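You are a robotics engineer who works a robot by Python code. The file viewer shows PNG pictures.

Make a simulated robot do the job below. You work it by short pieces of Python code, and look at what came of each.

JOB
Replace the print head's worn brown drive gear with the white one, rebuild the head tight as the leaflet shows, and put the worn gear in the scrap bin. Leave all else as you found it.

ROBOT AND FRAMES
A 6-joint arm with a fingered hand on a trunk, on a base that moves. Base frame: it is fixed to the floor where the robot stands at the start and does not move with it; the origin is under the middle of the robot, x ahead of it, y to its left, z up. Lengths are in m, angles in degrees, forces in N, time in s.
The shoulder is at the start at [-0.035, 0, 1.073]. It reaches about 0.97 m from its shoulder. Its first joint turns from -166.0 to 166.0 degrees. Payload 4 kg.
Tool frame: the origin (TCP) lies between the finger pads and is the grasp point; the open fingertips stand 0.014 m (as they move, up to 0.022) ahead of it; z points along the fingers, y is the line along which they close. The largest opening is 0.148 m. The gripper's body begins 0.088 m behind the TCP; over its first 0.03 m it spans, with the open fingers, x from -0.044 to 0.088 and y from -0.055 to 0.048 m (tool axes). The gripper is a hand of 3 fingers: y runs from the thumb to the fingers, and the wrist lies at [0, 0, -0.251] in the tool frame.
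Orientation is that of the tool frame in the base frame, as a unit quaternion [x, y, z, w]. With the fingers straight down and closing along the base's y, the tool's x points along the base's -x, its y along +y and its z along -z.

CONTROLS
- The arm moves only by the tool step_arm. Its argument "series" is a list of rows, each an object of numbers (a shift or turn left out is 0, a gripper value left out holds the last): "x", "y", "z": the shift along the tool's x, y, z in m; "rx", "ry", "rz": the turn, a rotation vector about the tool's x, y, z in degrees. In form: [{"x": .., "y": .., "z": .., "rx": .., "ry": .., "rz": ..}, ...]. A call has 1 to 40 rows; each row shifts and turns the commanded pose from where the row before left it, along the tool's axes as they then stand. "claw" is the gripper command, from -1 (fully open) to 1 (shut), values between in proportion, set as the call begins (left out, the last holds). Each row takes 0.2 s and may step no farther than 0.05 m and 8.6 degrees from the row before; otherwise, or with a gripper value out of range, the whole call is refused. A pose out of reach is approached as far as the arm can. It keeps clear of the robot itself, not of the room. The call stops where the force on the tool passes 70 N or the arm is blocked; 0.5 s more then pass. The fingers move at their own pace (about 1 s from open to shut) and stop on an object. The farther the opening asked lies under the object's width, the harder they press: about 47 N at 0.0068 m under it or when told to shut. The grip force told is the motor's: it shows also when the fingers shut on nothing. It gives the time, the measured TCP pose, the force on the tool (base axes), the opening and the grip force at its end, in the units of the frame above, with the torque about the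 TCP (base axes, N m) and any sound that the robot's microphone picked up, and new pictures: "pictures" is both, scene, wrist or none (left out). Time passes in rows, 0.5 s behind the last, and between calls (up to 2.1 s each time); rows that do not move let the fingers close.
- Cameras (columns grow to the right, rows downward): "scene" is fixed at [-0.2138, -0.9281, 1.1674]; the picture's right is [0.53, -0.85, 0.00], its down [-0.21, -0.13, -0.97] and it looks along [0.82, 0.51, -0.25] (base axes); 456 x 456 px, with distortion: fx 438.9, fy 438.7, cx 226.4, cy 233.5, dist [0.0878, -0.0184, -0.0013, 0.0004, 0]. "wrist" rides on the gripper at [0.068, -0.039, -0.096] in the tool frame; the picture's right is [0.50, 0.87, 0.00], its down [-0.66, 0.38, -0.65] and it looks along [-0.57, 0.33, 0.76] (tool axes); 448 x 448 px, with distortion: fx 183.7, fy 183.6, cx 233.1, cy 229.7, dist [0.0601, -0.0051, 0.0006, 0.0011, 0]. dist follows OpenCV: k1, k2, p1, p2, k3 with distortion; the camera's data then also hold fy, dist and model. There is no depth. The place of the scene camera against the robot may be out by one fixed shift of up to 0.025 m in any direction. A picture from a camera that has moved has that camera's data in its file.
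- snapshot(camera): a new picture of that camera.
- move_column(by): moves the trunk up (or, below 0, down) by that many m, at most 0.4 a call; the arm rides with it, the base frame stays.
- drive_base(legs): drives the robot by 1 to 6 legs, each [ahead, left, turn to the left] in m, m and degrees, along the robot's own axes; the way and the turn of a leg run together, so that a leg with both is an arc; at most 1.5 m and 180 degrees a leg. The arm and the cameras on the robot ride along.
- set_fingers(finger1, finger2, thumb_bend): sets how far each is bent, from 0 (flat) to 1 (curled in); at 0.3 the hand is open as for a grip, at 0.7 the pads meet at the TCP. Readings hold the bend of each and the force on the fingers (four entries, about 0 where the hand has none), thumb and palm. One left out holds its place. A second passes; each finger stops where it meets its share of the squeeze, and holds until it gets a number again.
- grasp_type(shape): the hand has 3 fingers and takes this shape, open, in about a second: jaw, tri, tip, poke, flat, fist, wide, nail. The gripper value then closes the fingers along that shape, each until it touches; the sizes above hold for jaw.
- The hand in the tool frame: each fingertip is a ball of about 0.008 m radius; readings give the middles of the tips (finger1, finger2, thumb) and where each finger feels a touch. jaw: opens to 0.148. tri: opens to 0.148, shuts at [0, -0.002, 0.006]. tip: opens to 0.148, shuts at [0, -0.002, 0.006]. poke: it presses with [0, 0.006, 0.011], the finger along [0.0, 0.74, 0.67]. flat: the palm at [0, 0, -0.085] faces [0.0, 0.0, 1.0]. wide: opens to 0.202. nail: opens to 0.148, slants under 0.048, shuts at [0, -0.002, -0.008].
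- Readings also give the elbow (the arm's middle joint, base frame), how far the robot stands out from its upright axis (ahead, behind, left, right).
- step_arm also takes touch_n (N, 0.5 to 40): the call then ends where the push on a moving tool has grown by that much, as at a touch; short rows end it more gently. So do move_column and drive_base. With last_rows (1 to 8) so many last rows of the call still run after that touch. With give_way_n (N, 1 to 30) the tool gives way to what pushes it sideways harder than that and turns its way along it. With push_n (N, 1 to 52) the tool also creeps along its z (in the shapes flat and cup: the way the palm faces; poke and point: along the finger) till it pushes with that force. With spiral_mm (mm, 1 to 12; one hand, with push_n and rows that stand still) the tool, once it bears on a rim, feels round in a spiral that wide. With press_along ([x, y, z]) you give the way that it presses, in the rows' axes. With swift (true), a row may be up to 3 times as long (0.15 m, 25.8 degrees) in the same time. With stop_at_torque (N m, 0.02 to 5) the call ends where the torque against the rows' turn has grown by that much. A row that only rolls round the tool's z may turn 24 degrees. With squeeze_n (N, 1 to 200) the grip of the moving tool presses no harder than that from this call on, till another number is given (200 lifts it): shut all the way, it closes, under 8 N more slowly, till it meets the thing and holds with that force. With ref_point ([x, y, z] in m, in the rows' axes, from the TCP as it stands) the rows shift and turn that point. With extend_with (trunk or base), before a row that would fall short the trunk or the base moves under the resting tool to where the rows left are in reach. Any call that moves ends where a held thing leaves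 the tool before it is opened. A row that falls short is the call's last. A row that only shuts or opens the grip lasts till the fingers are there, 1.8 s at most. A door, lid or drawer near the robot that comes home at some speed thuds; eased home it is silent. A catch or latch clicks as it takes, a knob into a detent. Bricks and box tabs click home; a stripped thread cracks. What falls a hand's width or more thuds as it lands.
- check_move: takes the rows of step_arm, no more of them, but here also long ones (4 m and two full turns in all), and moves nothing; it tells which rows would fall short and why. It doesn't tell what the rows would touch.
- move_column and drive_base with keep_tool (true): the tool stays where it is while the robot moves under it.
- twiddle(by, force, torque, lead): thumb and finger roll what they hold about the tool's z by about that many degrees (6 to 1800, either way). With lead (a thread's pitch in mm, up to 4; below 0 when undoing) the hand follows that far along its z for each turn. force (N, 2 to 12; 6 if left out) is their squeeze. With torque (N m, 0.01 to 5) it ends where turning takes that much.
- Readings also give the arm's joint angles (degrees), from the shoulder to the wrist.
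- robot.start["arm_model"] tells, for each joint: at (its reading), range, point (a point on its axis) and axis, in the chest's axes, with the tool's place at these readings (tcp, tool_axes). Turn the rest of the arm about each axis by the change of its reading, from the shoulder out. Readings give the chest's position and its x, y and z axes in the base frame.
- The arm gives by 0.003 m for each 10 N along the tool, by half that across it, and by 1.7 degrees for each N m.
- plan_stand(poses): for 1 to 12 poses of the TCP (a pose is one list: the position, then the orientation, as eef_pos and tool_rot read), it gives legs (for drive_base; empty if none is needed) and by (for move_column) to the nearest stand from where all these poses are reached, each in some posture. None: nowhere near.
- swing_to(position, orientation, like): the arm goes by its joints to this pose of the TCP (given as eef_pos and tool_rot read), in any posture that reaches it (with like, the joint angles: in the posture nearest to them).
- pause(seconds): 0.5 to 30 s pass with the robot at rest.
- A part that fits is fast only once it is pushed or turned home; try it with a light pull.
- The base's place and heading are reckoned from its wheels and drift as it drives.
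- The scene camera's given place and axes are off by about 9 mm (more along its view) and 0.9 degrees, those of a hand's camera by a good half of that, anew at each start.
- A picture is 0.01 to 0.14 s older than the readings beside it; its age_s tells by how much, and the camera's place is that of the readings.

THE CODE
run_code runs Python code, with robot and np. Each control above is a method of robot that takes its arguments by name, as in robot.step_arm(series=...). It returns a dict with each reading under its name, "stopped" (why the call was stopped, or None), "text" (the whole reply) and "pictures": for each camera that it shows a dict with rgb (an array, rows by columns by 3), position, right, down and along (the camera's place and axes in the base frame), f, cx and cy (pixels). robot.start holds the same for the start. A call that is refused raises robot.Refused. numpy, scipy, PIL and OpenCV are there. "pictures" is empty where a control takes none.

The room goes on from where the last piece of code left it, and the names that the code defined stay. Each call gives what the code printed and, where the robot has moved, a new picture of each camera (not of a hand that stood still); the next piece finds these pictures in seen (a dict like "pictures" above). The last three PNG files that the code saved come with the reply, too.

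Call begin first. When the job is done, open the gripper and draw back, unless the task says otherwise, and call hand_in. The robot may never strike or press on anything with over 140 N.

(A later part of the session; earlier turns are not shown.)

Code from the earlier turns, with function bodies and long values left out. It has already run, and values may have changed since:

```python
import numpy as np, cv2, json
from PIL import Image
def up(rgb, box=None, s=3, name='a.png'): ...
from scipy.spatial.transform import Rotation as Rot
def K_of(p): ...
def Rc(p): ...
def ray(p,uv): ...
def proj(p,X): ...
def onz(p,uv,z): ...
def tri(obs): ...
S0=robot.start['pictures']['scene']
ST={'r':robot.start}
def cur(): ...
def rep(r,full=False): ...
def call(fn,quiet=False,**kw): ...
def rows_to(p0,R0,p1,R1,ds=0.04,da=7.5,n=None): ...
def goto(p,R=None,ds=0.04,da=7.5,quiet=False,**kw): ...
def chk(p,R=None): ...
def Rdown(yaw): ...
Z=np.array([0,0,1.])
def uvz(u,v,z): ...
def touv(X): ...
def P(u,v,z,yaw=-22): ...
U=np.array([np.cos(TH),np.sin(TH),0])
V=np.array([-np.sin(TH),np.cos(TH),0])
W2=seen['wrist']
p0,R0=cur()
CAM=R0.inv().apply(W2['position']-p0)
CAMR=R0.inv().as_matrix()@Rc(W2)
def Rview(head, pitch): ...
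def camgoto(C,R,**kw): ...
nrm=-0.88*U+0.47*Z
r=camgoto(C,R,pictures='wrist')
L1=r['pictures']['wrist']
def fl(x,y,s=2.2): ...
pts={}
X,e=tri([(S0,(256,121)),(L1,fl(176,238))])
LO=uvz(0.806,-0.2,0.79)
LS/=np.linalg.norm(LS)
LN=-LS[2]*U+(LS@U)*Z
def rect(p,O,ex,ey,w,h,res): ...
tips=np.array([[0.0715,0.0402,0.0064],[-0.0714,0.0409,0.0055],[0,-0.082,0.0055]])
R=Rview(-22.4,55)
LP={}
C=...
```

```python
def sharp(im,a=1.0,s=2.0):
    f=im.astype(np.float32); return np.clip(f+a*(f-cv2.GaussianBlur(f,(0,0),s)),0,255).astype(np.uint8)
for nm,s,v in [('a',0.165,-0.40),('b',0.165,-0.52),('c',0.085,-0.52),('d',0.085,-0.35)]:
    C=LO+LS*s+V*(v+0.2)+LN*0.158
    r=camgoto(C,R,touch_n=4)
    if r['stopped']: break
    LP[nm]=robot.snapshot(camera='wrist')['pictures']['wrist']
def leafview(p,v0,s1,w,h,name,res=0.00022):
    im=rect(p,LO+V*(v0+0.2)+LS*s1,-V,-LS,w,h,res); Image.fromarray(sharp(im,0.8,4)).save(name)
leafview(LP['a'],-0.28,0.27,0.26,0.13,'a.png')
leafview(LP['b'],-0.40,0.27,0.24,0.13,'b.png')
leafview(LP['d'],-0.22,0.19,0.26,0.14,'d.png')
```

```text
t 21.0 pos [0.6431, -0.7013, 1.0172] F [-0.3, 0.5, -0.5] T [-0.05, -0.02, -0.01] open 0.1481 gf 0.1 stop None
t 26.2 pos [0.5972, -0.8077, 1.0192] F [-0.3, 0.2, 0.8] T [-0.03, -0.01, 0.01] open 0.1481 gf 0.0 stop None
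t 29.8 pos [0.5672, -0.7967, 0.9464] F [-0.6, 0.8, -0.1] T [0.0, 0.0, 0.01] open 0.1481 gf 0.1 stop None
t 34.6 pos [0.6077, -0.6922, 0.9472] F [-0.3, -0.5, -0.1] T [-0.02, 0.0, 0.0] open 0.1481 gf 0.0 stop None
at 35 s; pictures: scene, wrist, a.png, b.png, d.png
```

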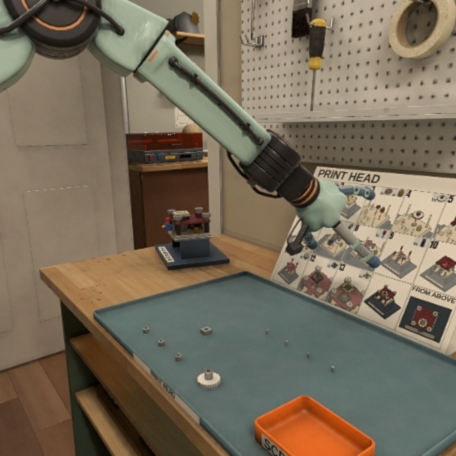

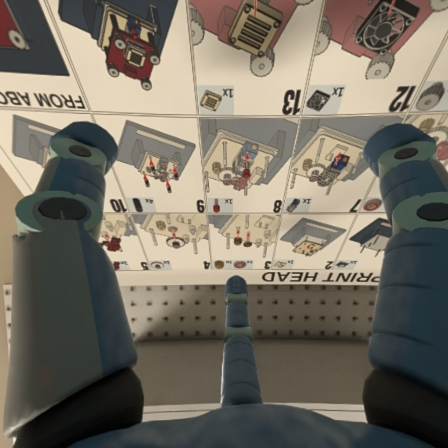

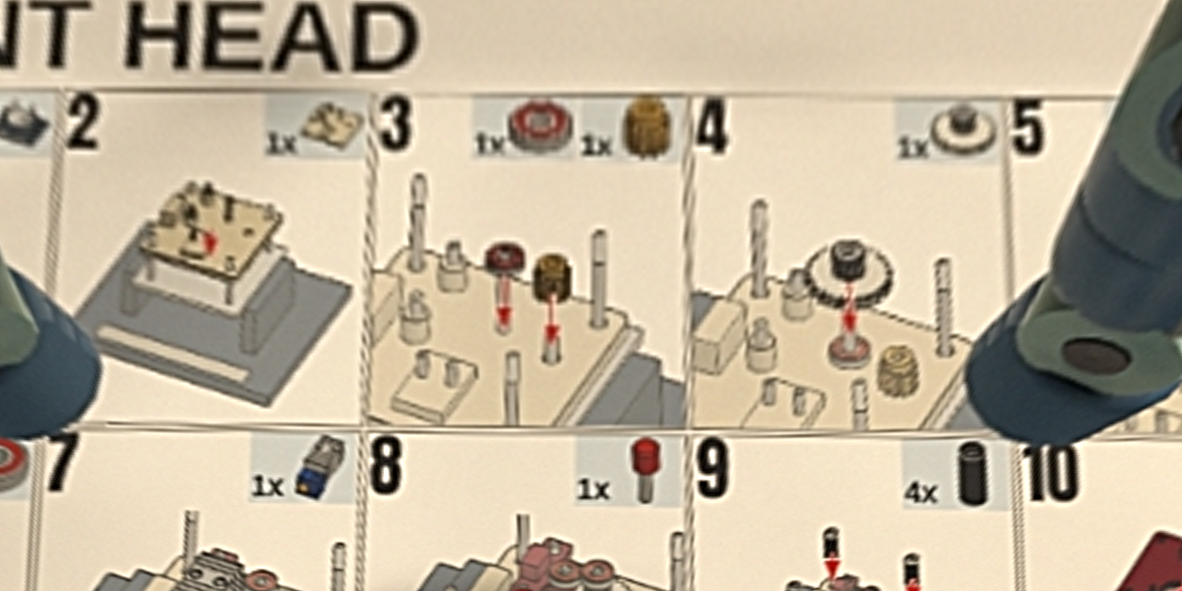

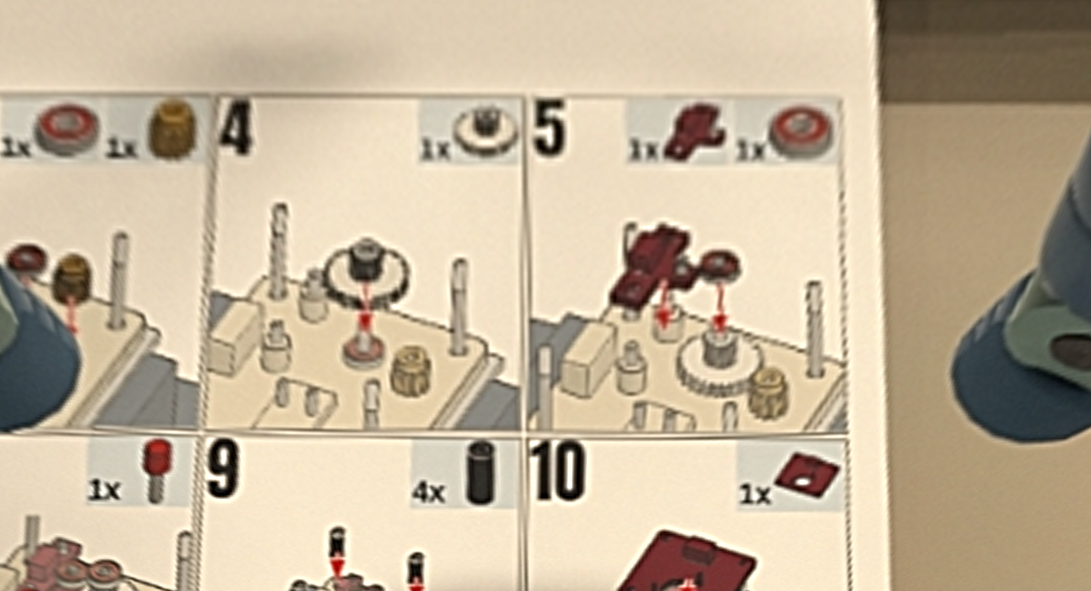

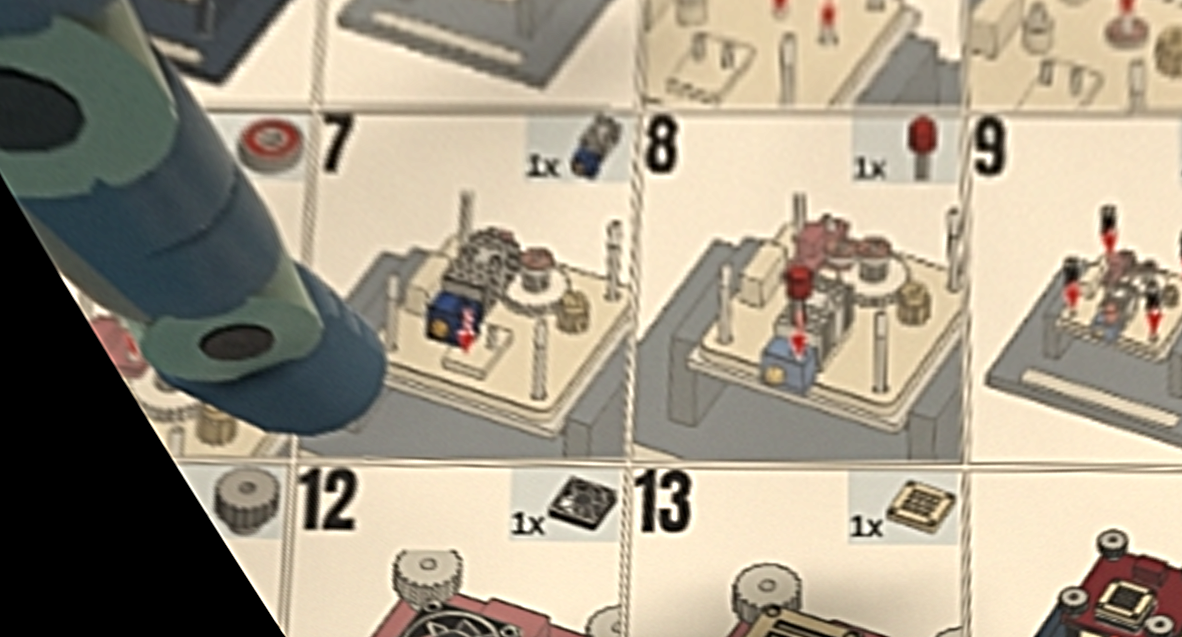

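```python
leafview(LP['a'],-0.27,0.175,0.26,0.10,'a.png',0.0002)
leafview(LP['c'],-0.42,0.175,0.22,0.175,'b.png',0.0002)
leafview(LP['d'],-0.24,0.095,0.26,0.095,'d.png',0.0002)
```

```text
at 35 s; pictures: a.png, b.png, d.png
```

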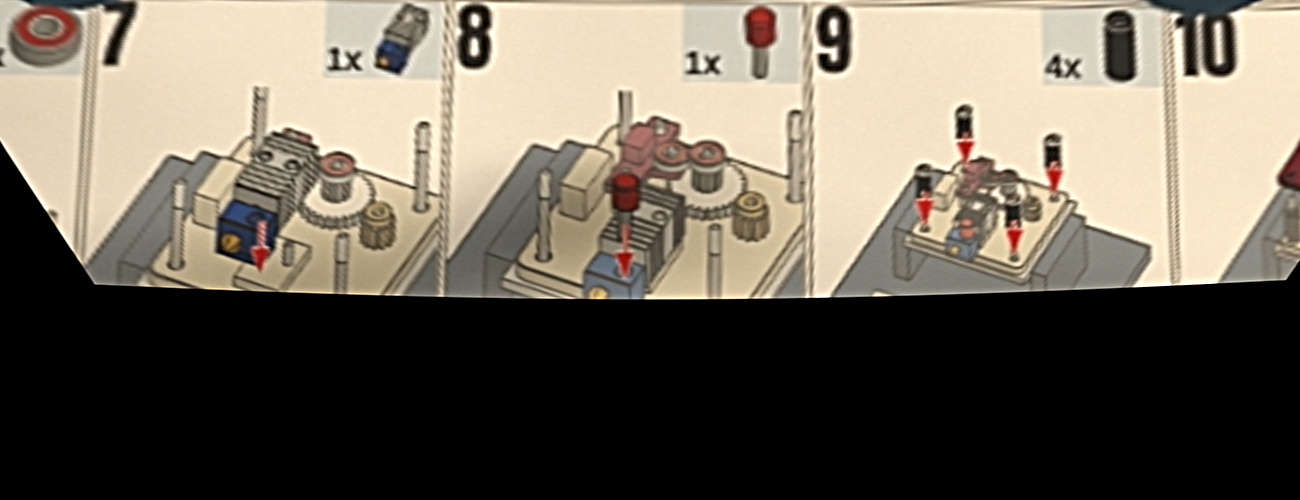

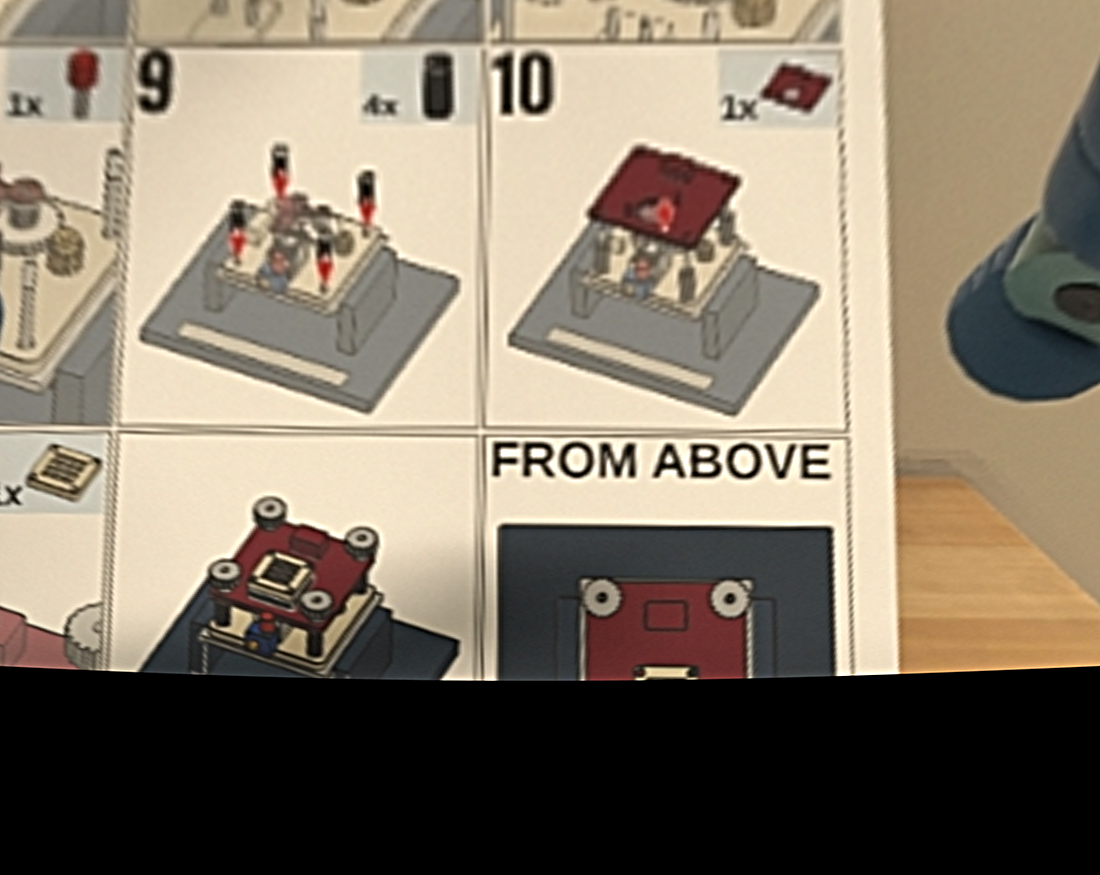

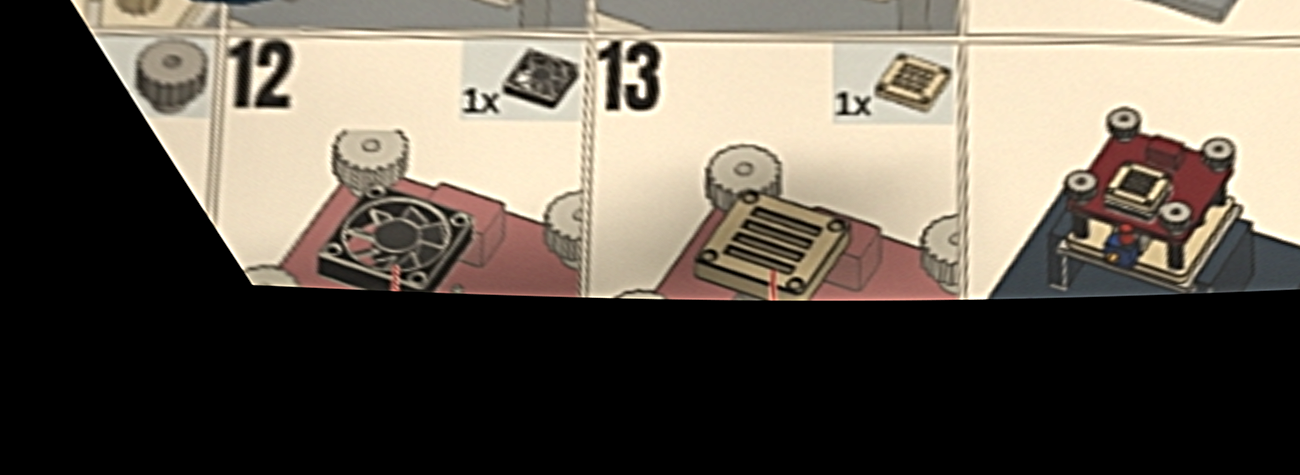

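```python
for nm,s,v in [('e',0.125,-0.26),('f',0.025,-0.33),('g',0.025,-0.52)]:
    C=LO+LS*s+V*(v+0.2)+LN*0.158
    r=camgoto(C,R,touch_n=4)
    if r['stopped']: break
    LP[nm]=robot.snapshot(camera='wrist')['pictures']['wrist']
leafview(LP['e'],-0.19,0.26,0.17,0.18,'a.png',0.00018)
leafview(LP['f'],-0.20,0.10,0.25,0.11,'b.png',0.0002)
leafview(LP['g'],-0.43,0.10,0.20,0.11,'d.png',0.00018)
```

```text
t 40.2 pos [0.6752, -0.5789, 0.9795] F [-0.5, 0.5, 0.1] T [-0.01, 0.05, 0.0] open 0.1481 gf 0.0 stop None
t 40.8 pos [0.6708, -0.5838, 0.9701] F [0.6, 0.5, 0.2] T [0.01, 0.0, -0.01] open 0.1481 gf 0.1 stop None
t 44.4 pos [0.628, -0.6531, 0.9463] F [-0.1, 0.0, 0.6] T [-0.01, 0.03, 0.01] open 0.1481 gf 0.0 stop None
at 44 s; pictures: scene, wrist, a.png, b.png, d.png
```

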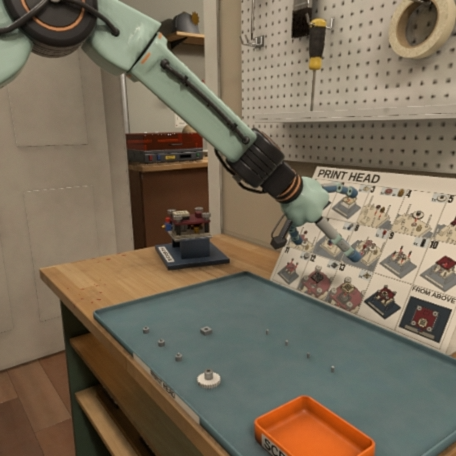

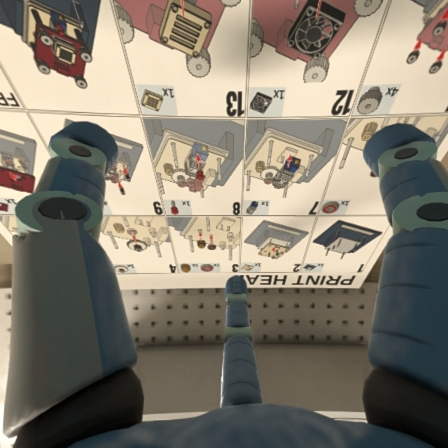

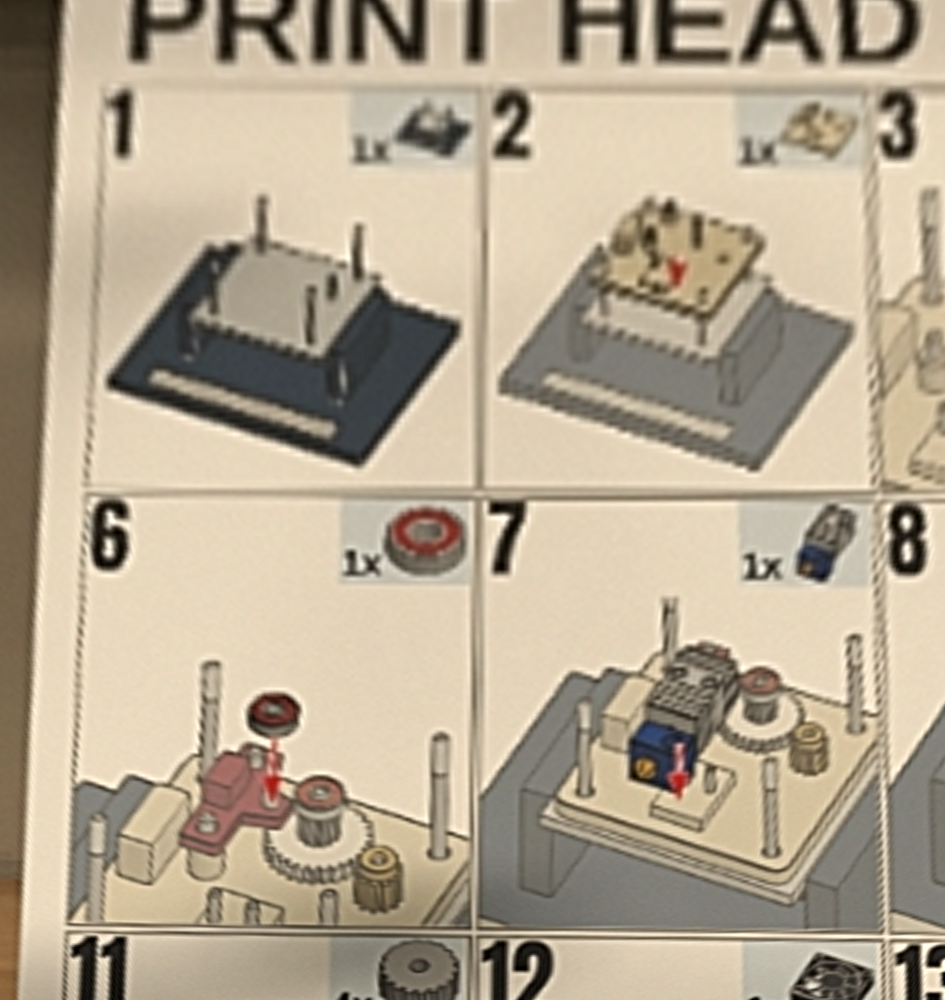

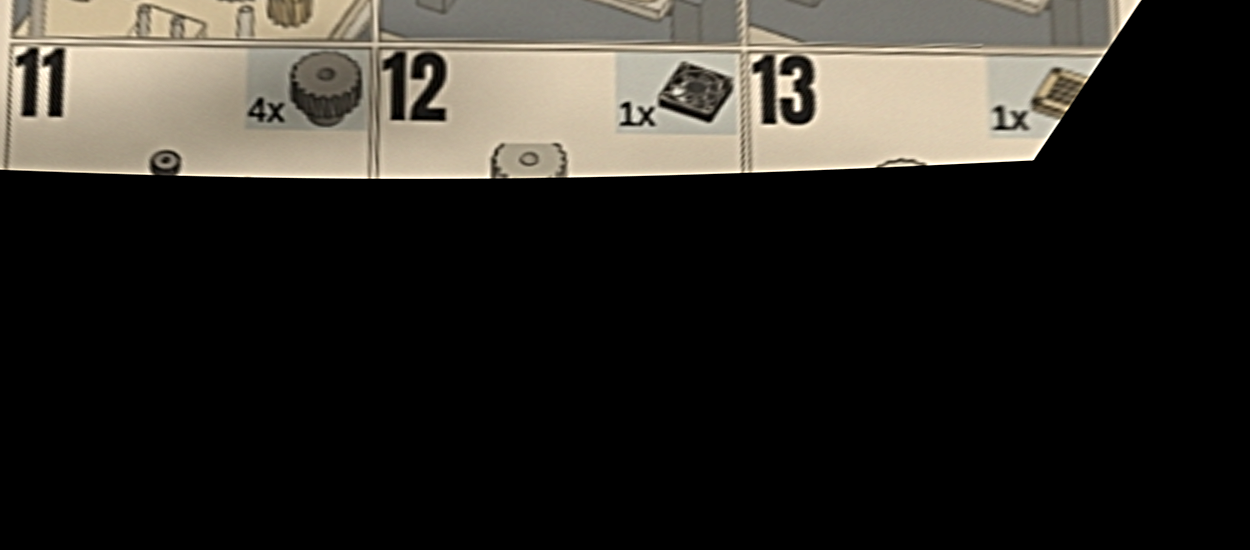

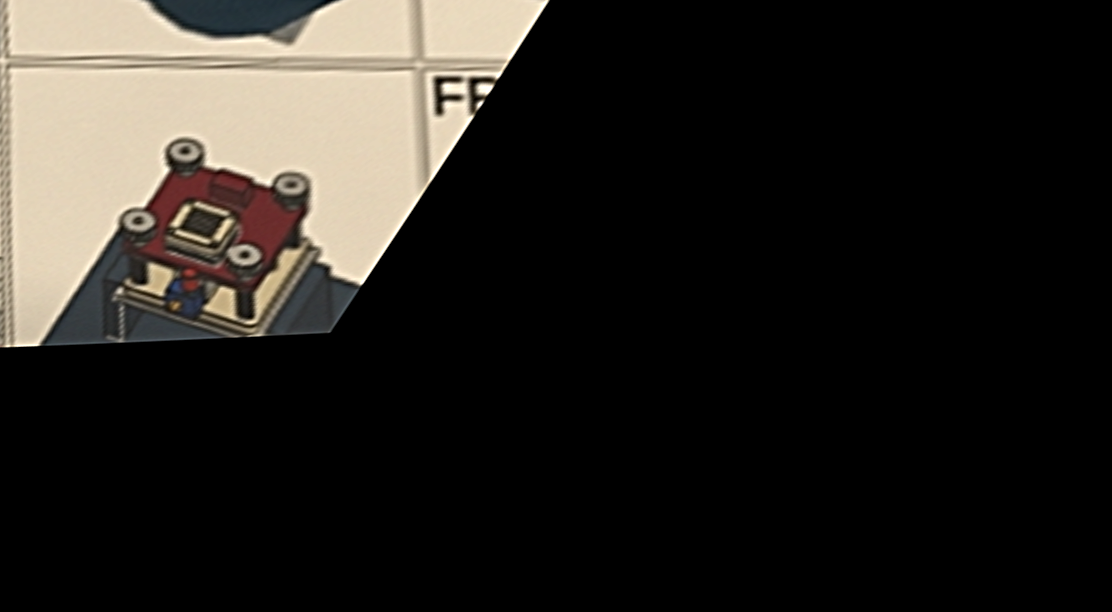

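```python
print(r['text'])
R=Rview(-22.4,35)
for nm,C in [('f',uvz(0.675,-0.36,0.945)),('g',uvz(0.675,-0.52,0.945))]:
    p=C-R.apply(CAM); T=p+R.apply(tips)
    print(nm,touv(C),[(touv(t).round(3),round((t-LO)@LN,3)) for t in T])
    chk(p,R)
```

```text
time: 44.4
eef_pos: [0.628, -0.6531, 0.9463]
tool_rot: [0.391, 0.804, 0.034, 0.447]
ft_force: [-0.1, 0.0, 0.6]
wrist_torque: [-0.01, 0.03, 0.01]
opening: 0.1481
grasp_force: 0.0
shape: jaw
bend: [0.3, 0.3, 0.3]
finger forces: [0.0, 0.1, 0.0, 0.0, 0.0, 0.0]
fingertips: [[0.0715, 0.0402, 0.0064], [-0.0714, 0.0409, 0.0055], [-0.0002, -0.0821, 0.0055]]
joint angles: [9.6, 39.5, 0.0, 81.0, 109.2, 9.2, -173.6]
elbow: [0.1985, -0.4246, 1.2888]
out of reach, approached as far as the arm can: row 3 (row 3: joint 6 at its end (1 is at the shoulder); short by 0.026 m and 1.0 degrees)
joints allow a turn about the tool's z of: [350.0, 0.0]
trunk travel left (down, up): [-0.225, 0.092]
robot x, y, heading: [-0.0333, -0.281, -21.9]
stands out: [0.819, 0.302, 0.369, 0.26]
chest position: [-0.0963, -0.2589, 1.0767]
chest axes: [[0.9148, -0.367, -0.1685], [0.3723, 0.9281, -0.0002], [0.1565, -0.0626, 0.9857]]
f [ 0.675 -0.36   0.945] [(array([ 0.764, -0.29 ,  0.883]), np.float64(0.079)), (array([ 0.865, -0.361,  0.955]), np.float64(0.021)), (array([ 0.764, -0.432,  0.884]), np.float64(0.08))]
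every row is in reach
fingertips at the last pose, as now bent (base frame): [[0.595, -0.558, 0.885], [0.661, -0.662, 0.955], [0.541, -0.689, 0.884]]
g [ 0.675 -0.52   0.945] [(array([ 0.764, -0.45 ,  0.883]), np.float64(0.079)), (array([ 0.865, -0.521,  0.955]), np.float64(0.021)), (array([ 0.764, -0.592,  0.884]), np.float64(0.08))]
every row is in reach
fingertips at the last pose, as now bent (base frame): [[0.534, -0.705, 0.884], [0.599, -0.81, 0.954], [0.479, -0.837, 0.883]]
at 44 s; pictures: scene, wrist
```

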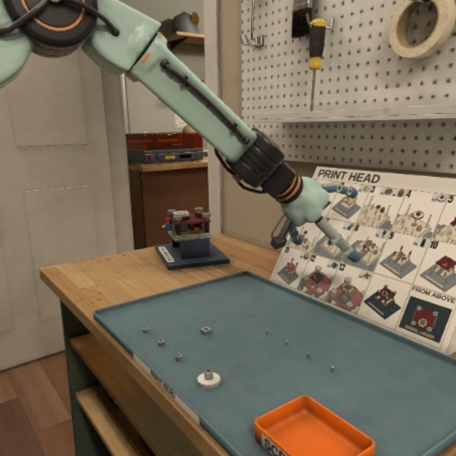

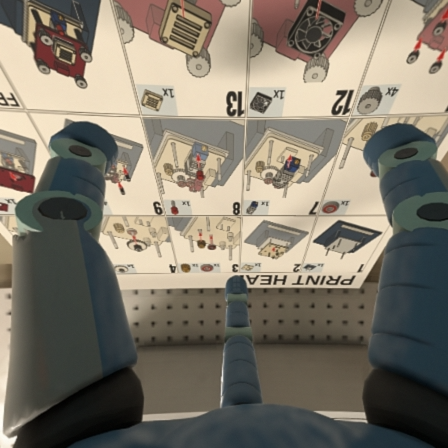

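```python
KNOWN=('time','eef_pos','tool_rot','ft_force','wrist_torque','opening','grasp_force','shape','bend','finger forces','fingertips','joint angles','elbow','joints allow','trunk travel','robot x','stands out','chest p','chest a')
def call(fn,quiet=False,**kw):
    r=getattr(robot,fn)(**kw)
    if 'eef_pos' in r: ST['r']=r
    if not quiet: rep(r)
    for l in r['text'].split('\n'):
        if l and not l.startswith(KNOWN): print('  >>',l)
    r['short']='out of reach' in r['text']
    return r
def goto(p,R=None,ds=0.04,da=7.5,quiet=False,**kw):
    p0,R0=cur()
    if R is None: R=R0
    rows=rows_to(p0,R0,p,R,ds,da)
    while rows:
        r=call('step_arm',quiet=quiet,series=rows[:40],**kw); rows=rows[40:]
        if r['stopped'] or r['short']: break
    return r
def snap(c='wrist'): return robot.snapshot(camera=c)['pictures'][c]
for nm,C in [('f',uvz(0.665,-0.36,0.945)),('g',uvz(0.665,-0.52,0.945))]:
    r=camgoto(C,R,touch_n=4)
    if r['stopped'] or r['short']: break
    LP[nm]=snap()
leafview(LP['f'],-0.22,0.10,0.25,0.11,'b.png',0.0002)
leafview(LP['g'],-0.43,0.10,0.20,0.11,'d.png',0.00018)
```

```text
t 47.1 pos [0.5857, -0.6313, 0.9113] F [0.0, -1.2, -0.4] T [-0.03, 0.01, 0.01] open 0.1481 gf 0.1 stop None
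t 54.0 pos [0.5253, -0.7822, 0.9142] F [-0.3, 0.1, 1.0] T [-0.03, 0.0, 0.0] open 0.1481 gf 0.1 stop None
at 54 s; pictures: scene, wrist, b.png, d.png
```

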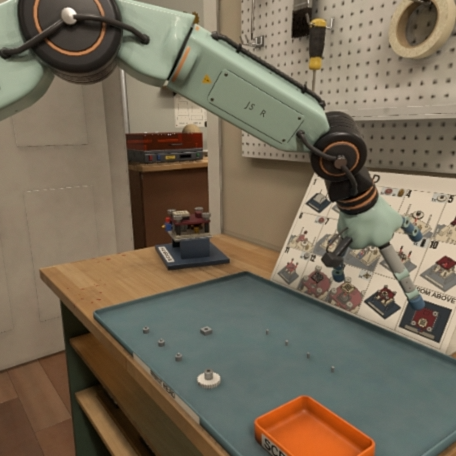

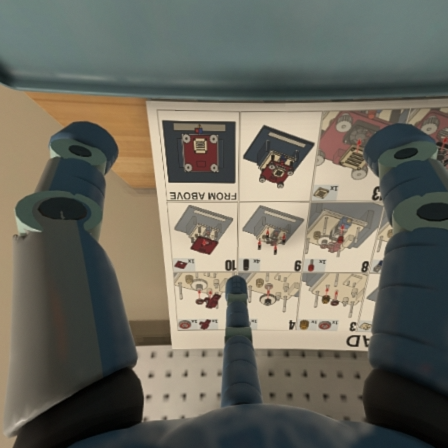

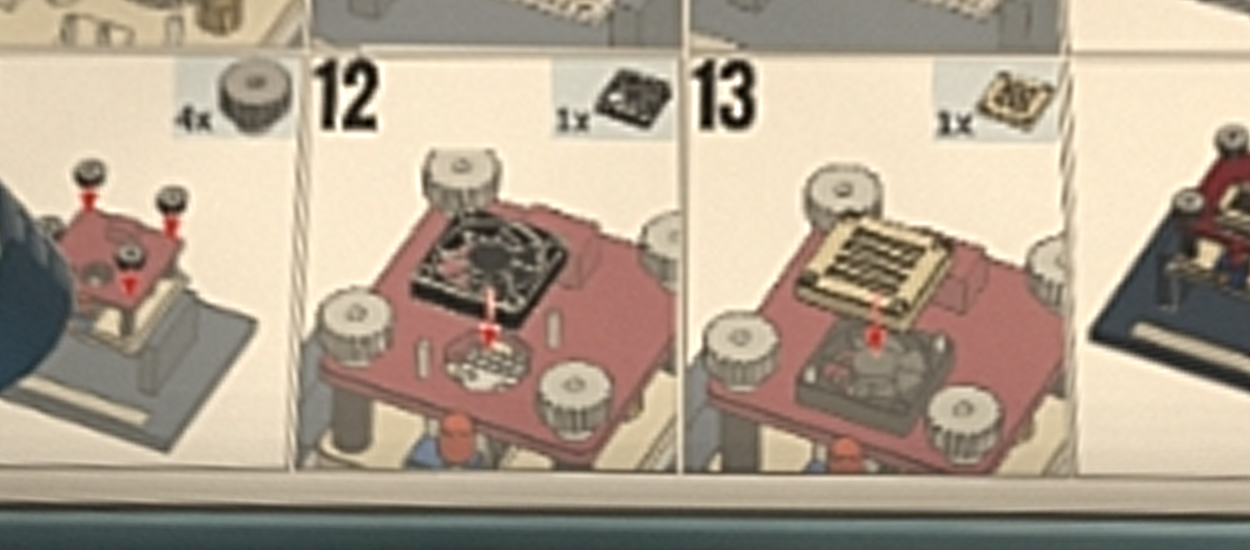

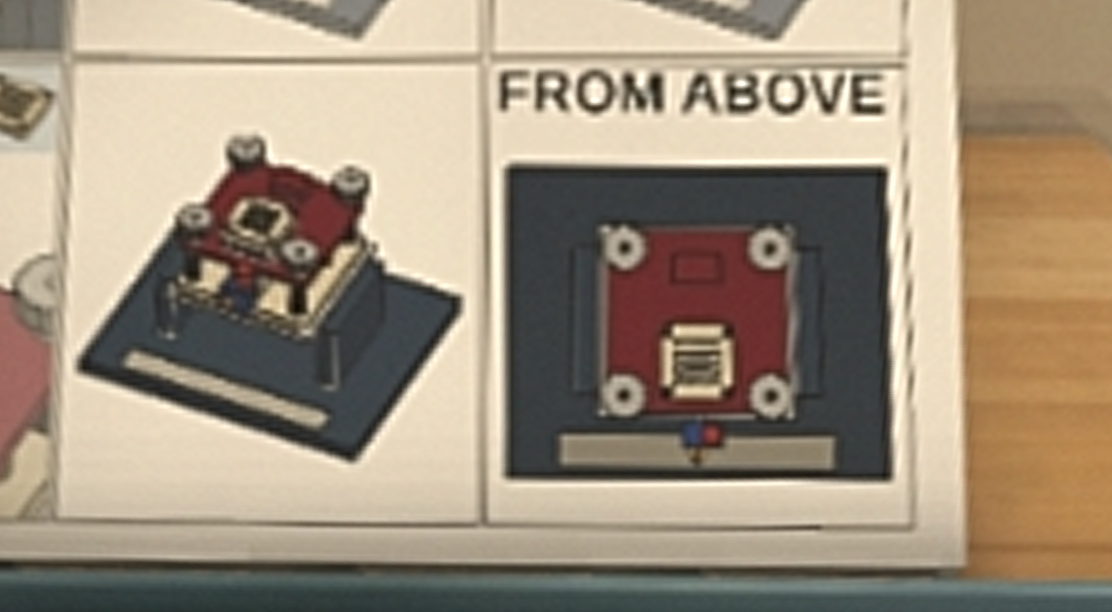

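```python
r=goto(uvz(0.64,-0.50,0.93),Rview(-22.4,10))
r=goto(uvz(0.62,-0.47,0.85),Rview(-22.4,0),touch_n=4)
M1=snap(); up(M1['rgb'],(110,40,370,300),4,'a.png')
r=goto(uvz(0.50,-0.45,0.87),Rview(-22.4,0),touch_n=4)
M2=snap(); up(M2['rgb'],(110,40,370,300),4,'b.png')
r=goto(uvz(0.52,-0.33,0.86),Rview(-22.4,0),touch_n=4)
M3=snap(); up(M3['rgb'],(110,40,370,300),4,'c.png')
```

```text
t 55.3 pos [0.4057, -0.7036, 0.9291] F [0.4, 0.4, -0.3] T [0.0, 0.02, 0.0] open 0.1481 gf 0.0 stop None
t 59.1 pos [0.3909, -0.6726, 0.8503] F [0.3, 0.2, -0.4] T [0.0, -0.02, 0.01] open 0.1481 gf 0.1 stop None
t 64.4 pos [0.2921, -0.6061, 0.869] F [-0.2, -0.7, -1.0] T [0.02, -0.03, 0.0] open 0.1481 gf 0.1 stop None
t 69.6 pos [0.3536, -0.5017, 0.8619] F [-0.3, 0.0, 0.3] T [0.0, -0.05, -0.02] open 0.1481 gf 0.1 stop None
at 70 s; pictures: scene, wrist, a.png, b.png, c.png
```

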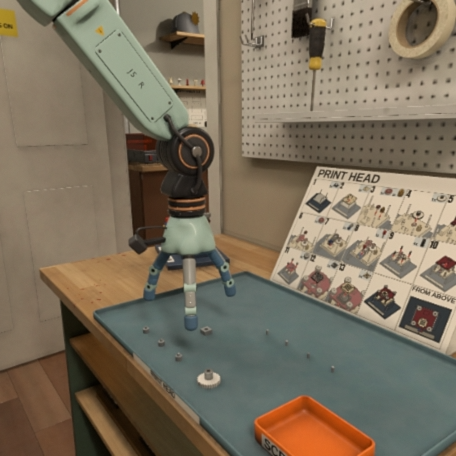

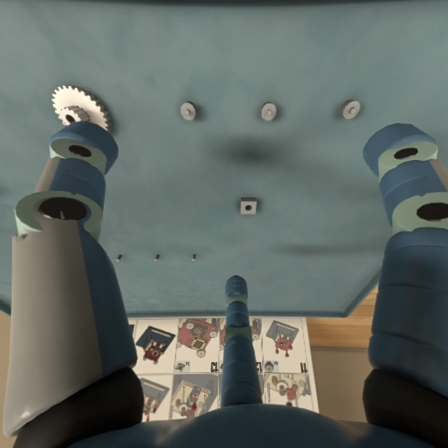

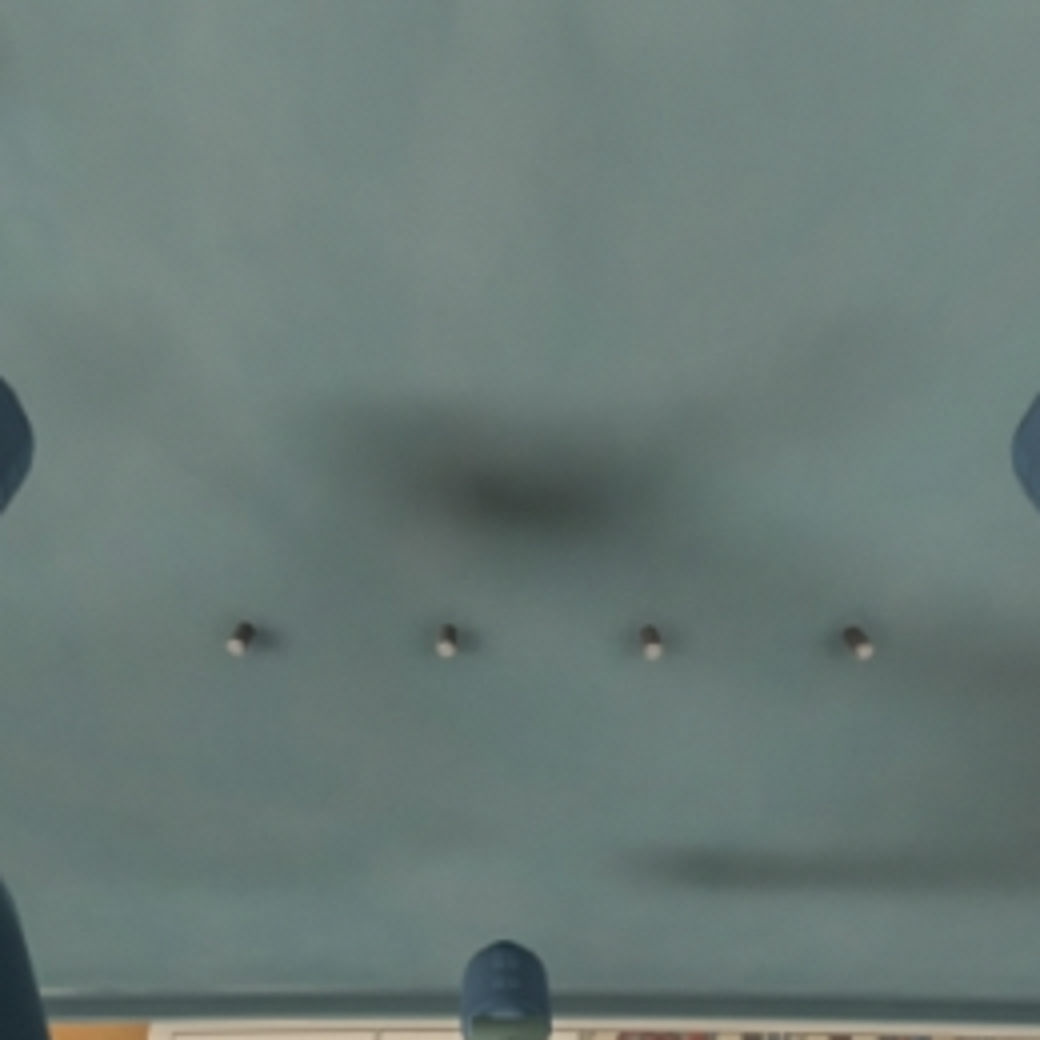

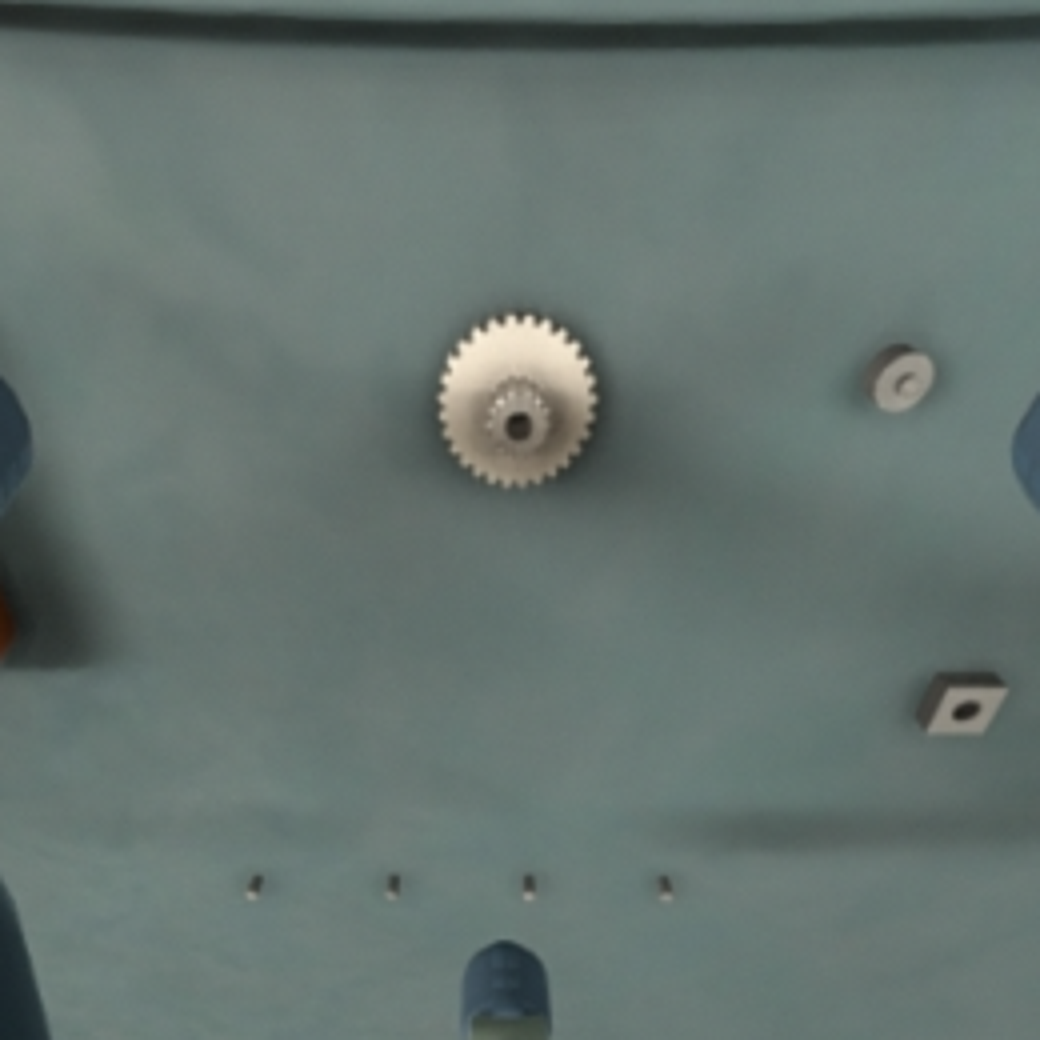

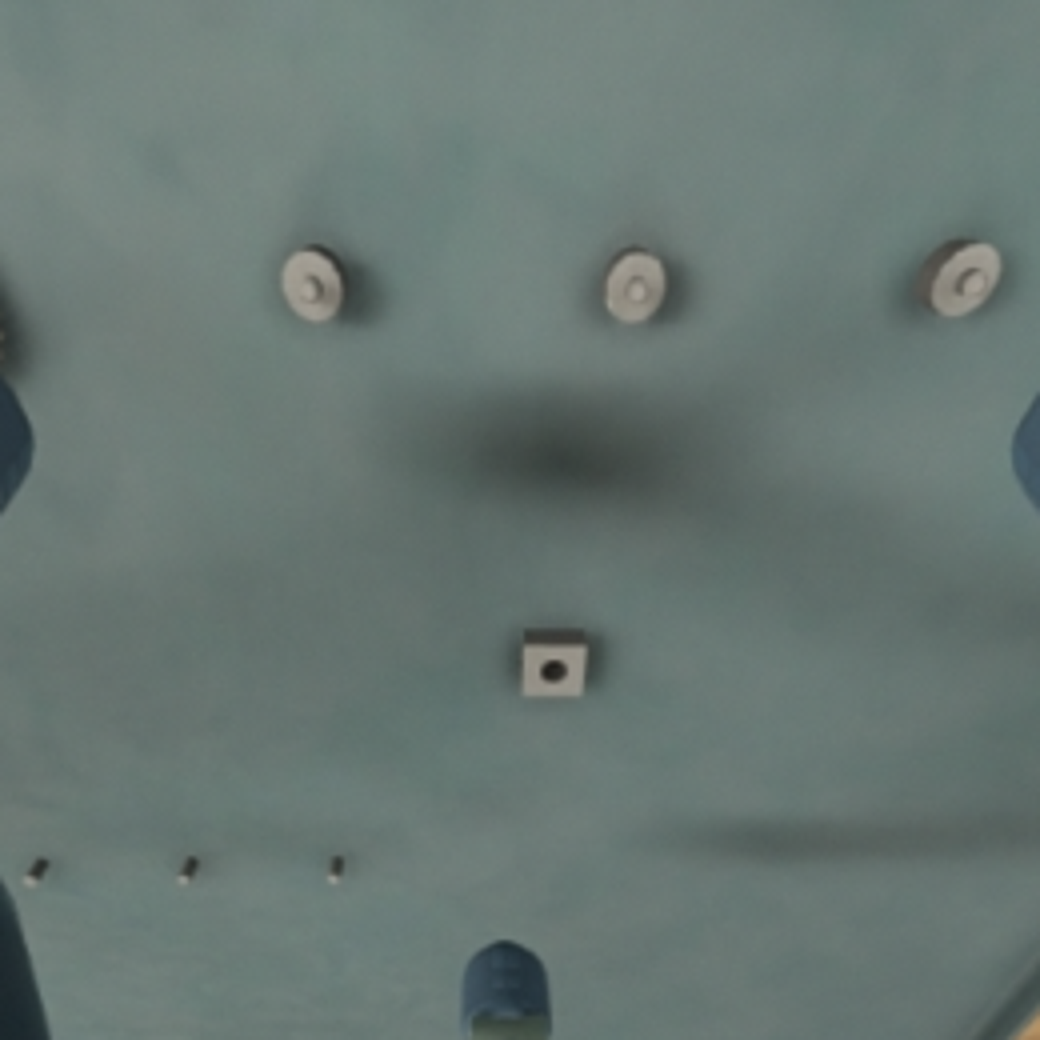

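```python
r=goto(uvz(0.55,-0.36,0.90))
def still(n=3,**kw): return call('step_arm',series=[dict(x=0)]*n,**kw)
ims=[]
for sh in ['tip','nail']:
    r=call('grasp_type',shape=sh); print(sh,r['fingertips'],r['bend'])
    for c in [0,0.5,0.7,0.8,0.9,1.0]:
        r=still(5,claw=c,quiet=True); print(sh,c,r['opening'],r['grasp_force'],r['fingertips'],r['bend'],r['eef_pos'])
        if c in (0.5,0.8,1.0): ims.append(snap()['rgb'])
Image.fromarray(np.vstack([np.hstack(ims[:3]),np.hstack(ims[3:])])).save('a.png')
```

```text
t 70.5 pos [0.3743, -0.544, 0.8986] F [0.5, 0.8, -1.5] T [-0.02, 0.0, 0.03] open 0.1481 gf 0.0 stop None
t 71.4 pos [0.3741, -0.5444, 0.8989] F [0.3, -0.1, -0.5] T [-0.03, -0.01, -0.01] open 0.1481 gf 0.1 stop None
tip [[0.0715, 0.0402, 0.0064], [-0.0714, 0.0409, 0.0055], [-0.0002, -0.0821, 0.0055]] [0.3, 0.3, 0.3]
  >> mean force: [0.2, 0.15, -0.08]
tip 0 0.0734 0.2 [[0.0378, 0.0214, 0.0063], [-0.0386, 0.0224, 0.0058], [-0.0004, -0.045, 0.0058]] [0.5, 0.5, 0.5] [0.3741, -0.5443, 0.8989]
  >> mean force: [0.12, -0.16, 0.04]
tip 0.5 0.0351 0.1 [[0.0232, 0.0131, 0.0072], [-0.0232, 0.0126, 0.0056], [0.0009, -0.0266, 0.0061]] [0.6, 0.6, 0.61] [0.3741, -0.5443, 0.8989]
  >> mean force: [0.04, -0.13, 0.06]
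tip 0.7 0.0216 0.0 [[0.0159, 0.0099, 0.0058], [-0.0157, 0.0086, 0.0064], [0.0002, -0.0187, 0.0059]] [0.64, 0.64, 0.65] [0.3741, -0.5443, 0.8989]
  >> mean force: [-0.02, -0.01, 0.24]
tip 0.8 0.0164 0.1 [[0.0129, 0.0082, 0.0052], [-0.0146, 0.0074, 0.0055], [0.0001, -0.0154, 0.0054]] [0.66, 0.66, 0.66] [0.3741, -0.5443, 0.8989]
  >> mean force: [-0.1, -0.04, 0.15]
tip 0.9 0.0074 0.0 [[0.0103, 0.0055, 0.0061], [-0.0107, 0.0067, 0.0064], [0.0001, -0.0118, 0.0057]] [0.68, 0.68, 0.68] [0.3741, -0.5443, 0.8989]
  >> mean force: [0.19, -0.09, -0.07]
tip 1.0 0.0001 46.7 [[0.0049, 0.0035, 0.0049], [-0.0045, 0.0042, 0.0057], [0.0001, -0.0044, 0.005]] [0.71, 0.71, 0.7] [0.3741, -0.5443, 0.8989]
t 83.8 pos [0.3741, -0.5443, 0.8989] F [-0.8, 0.1, 1.0] T [0.04, -0.03, -0.01] open 0.1384 gf 0.0 stop None
nail [[0.0634, 0.0358, 0.0091], [-0.0661, 0.0387, 0.0081], [0.0, -0.0744, 0.0098]] [0.35, 0.33, 0.33]
  >> mean force: [0.03, 0.09, -0.03]
nail 0 0.0727 0.0 [[0.0391, 0.0216, 0.0061], [-0.0392, 0.0222, 0.0059], [-0.0001, -0.0449, 0.0053]] [0.5, 0.5, 0.5] [0.3741, -0.5443, 0.8989]
  >> mean force: [0.0, 0.12, 0.18]
nail 0.5 0.0371 0.0 [[0.0228, 0.0128, -0.0073], [-0.0231, 0.0128, -0.0079], [-0.0002, -0.0268, -0.0084]] [0.65, 0.64, 0.53] [0.3741, -0.5443, 0.8989]
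  >> mean force: [-0.23, -0.03, 0.06]
nail 0.7 0.022 0.1 [[0.0158, 0.0086, -0.0079], [-0.0162, 0.0084, -0.0074], [0.0007, -0.0186, -0.0081]] [0.7, 0.7, 0.57] [0.3741, -0.5443, 0.8989]
  >> mean force: [-0.12, -0.31, 0.16]
nail 0.8 0.0149 0.0 [[0.0134, 0.0079, -0.0089], [-0.0134, 0.0071, -0.0079], [-0.0005, -0.0143, -0.0086]] [0.71, 0.72, 0.59] [0.3741, -0.5443, 0.8989]
  >> mean force: [-0.15, -0.22, 0.13]
nail 0.9 0.0074 0.0 [[0.0099, 0.0059, -0.0077], [-0.01, 0.0059, -0.0079], [-0.0004, -0.0122, -0.0083]] [0.73, 0.73, 0.61] [0.3741, -0.5443, 0.8989]
  >> mean force: [-0.04, -0.14, 0.03]
nail 1.0 0.0 47.4 [[0.0046, 0.0032, -0.0088], [-0.0047, 0.004, -0.009], [0.0005, -0.0055, -0.0088]] [0.75, 0.75, 0.84] [0.3741, -0.5443, 0.8989]
at 95 s; pictures: scene, wrist, a.png
```

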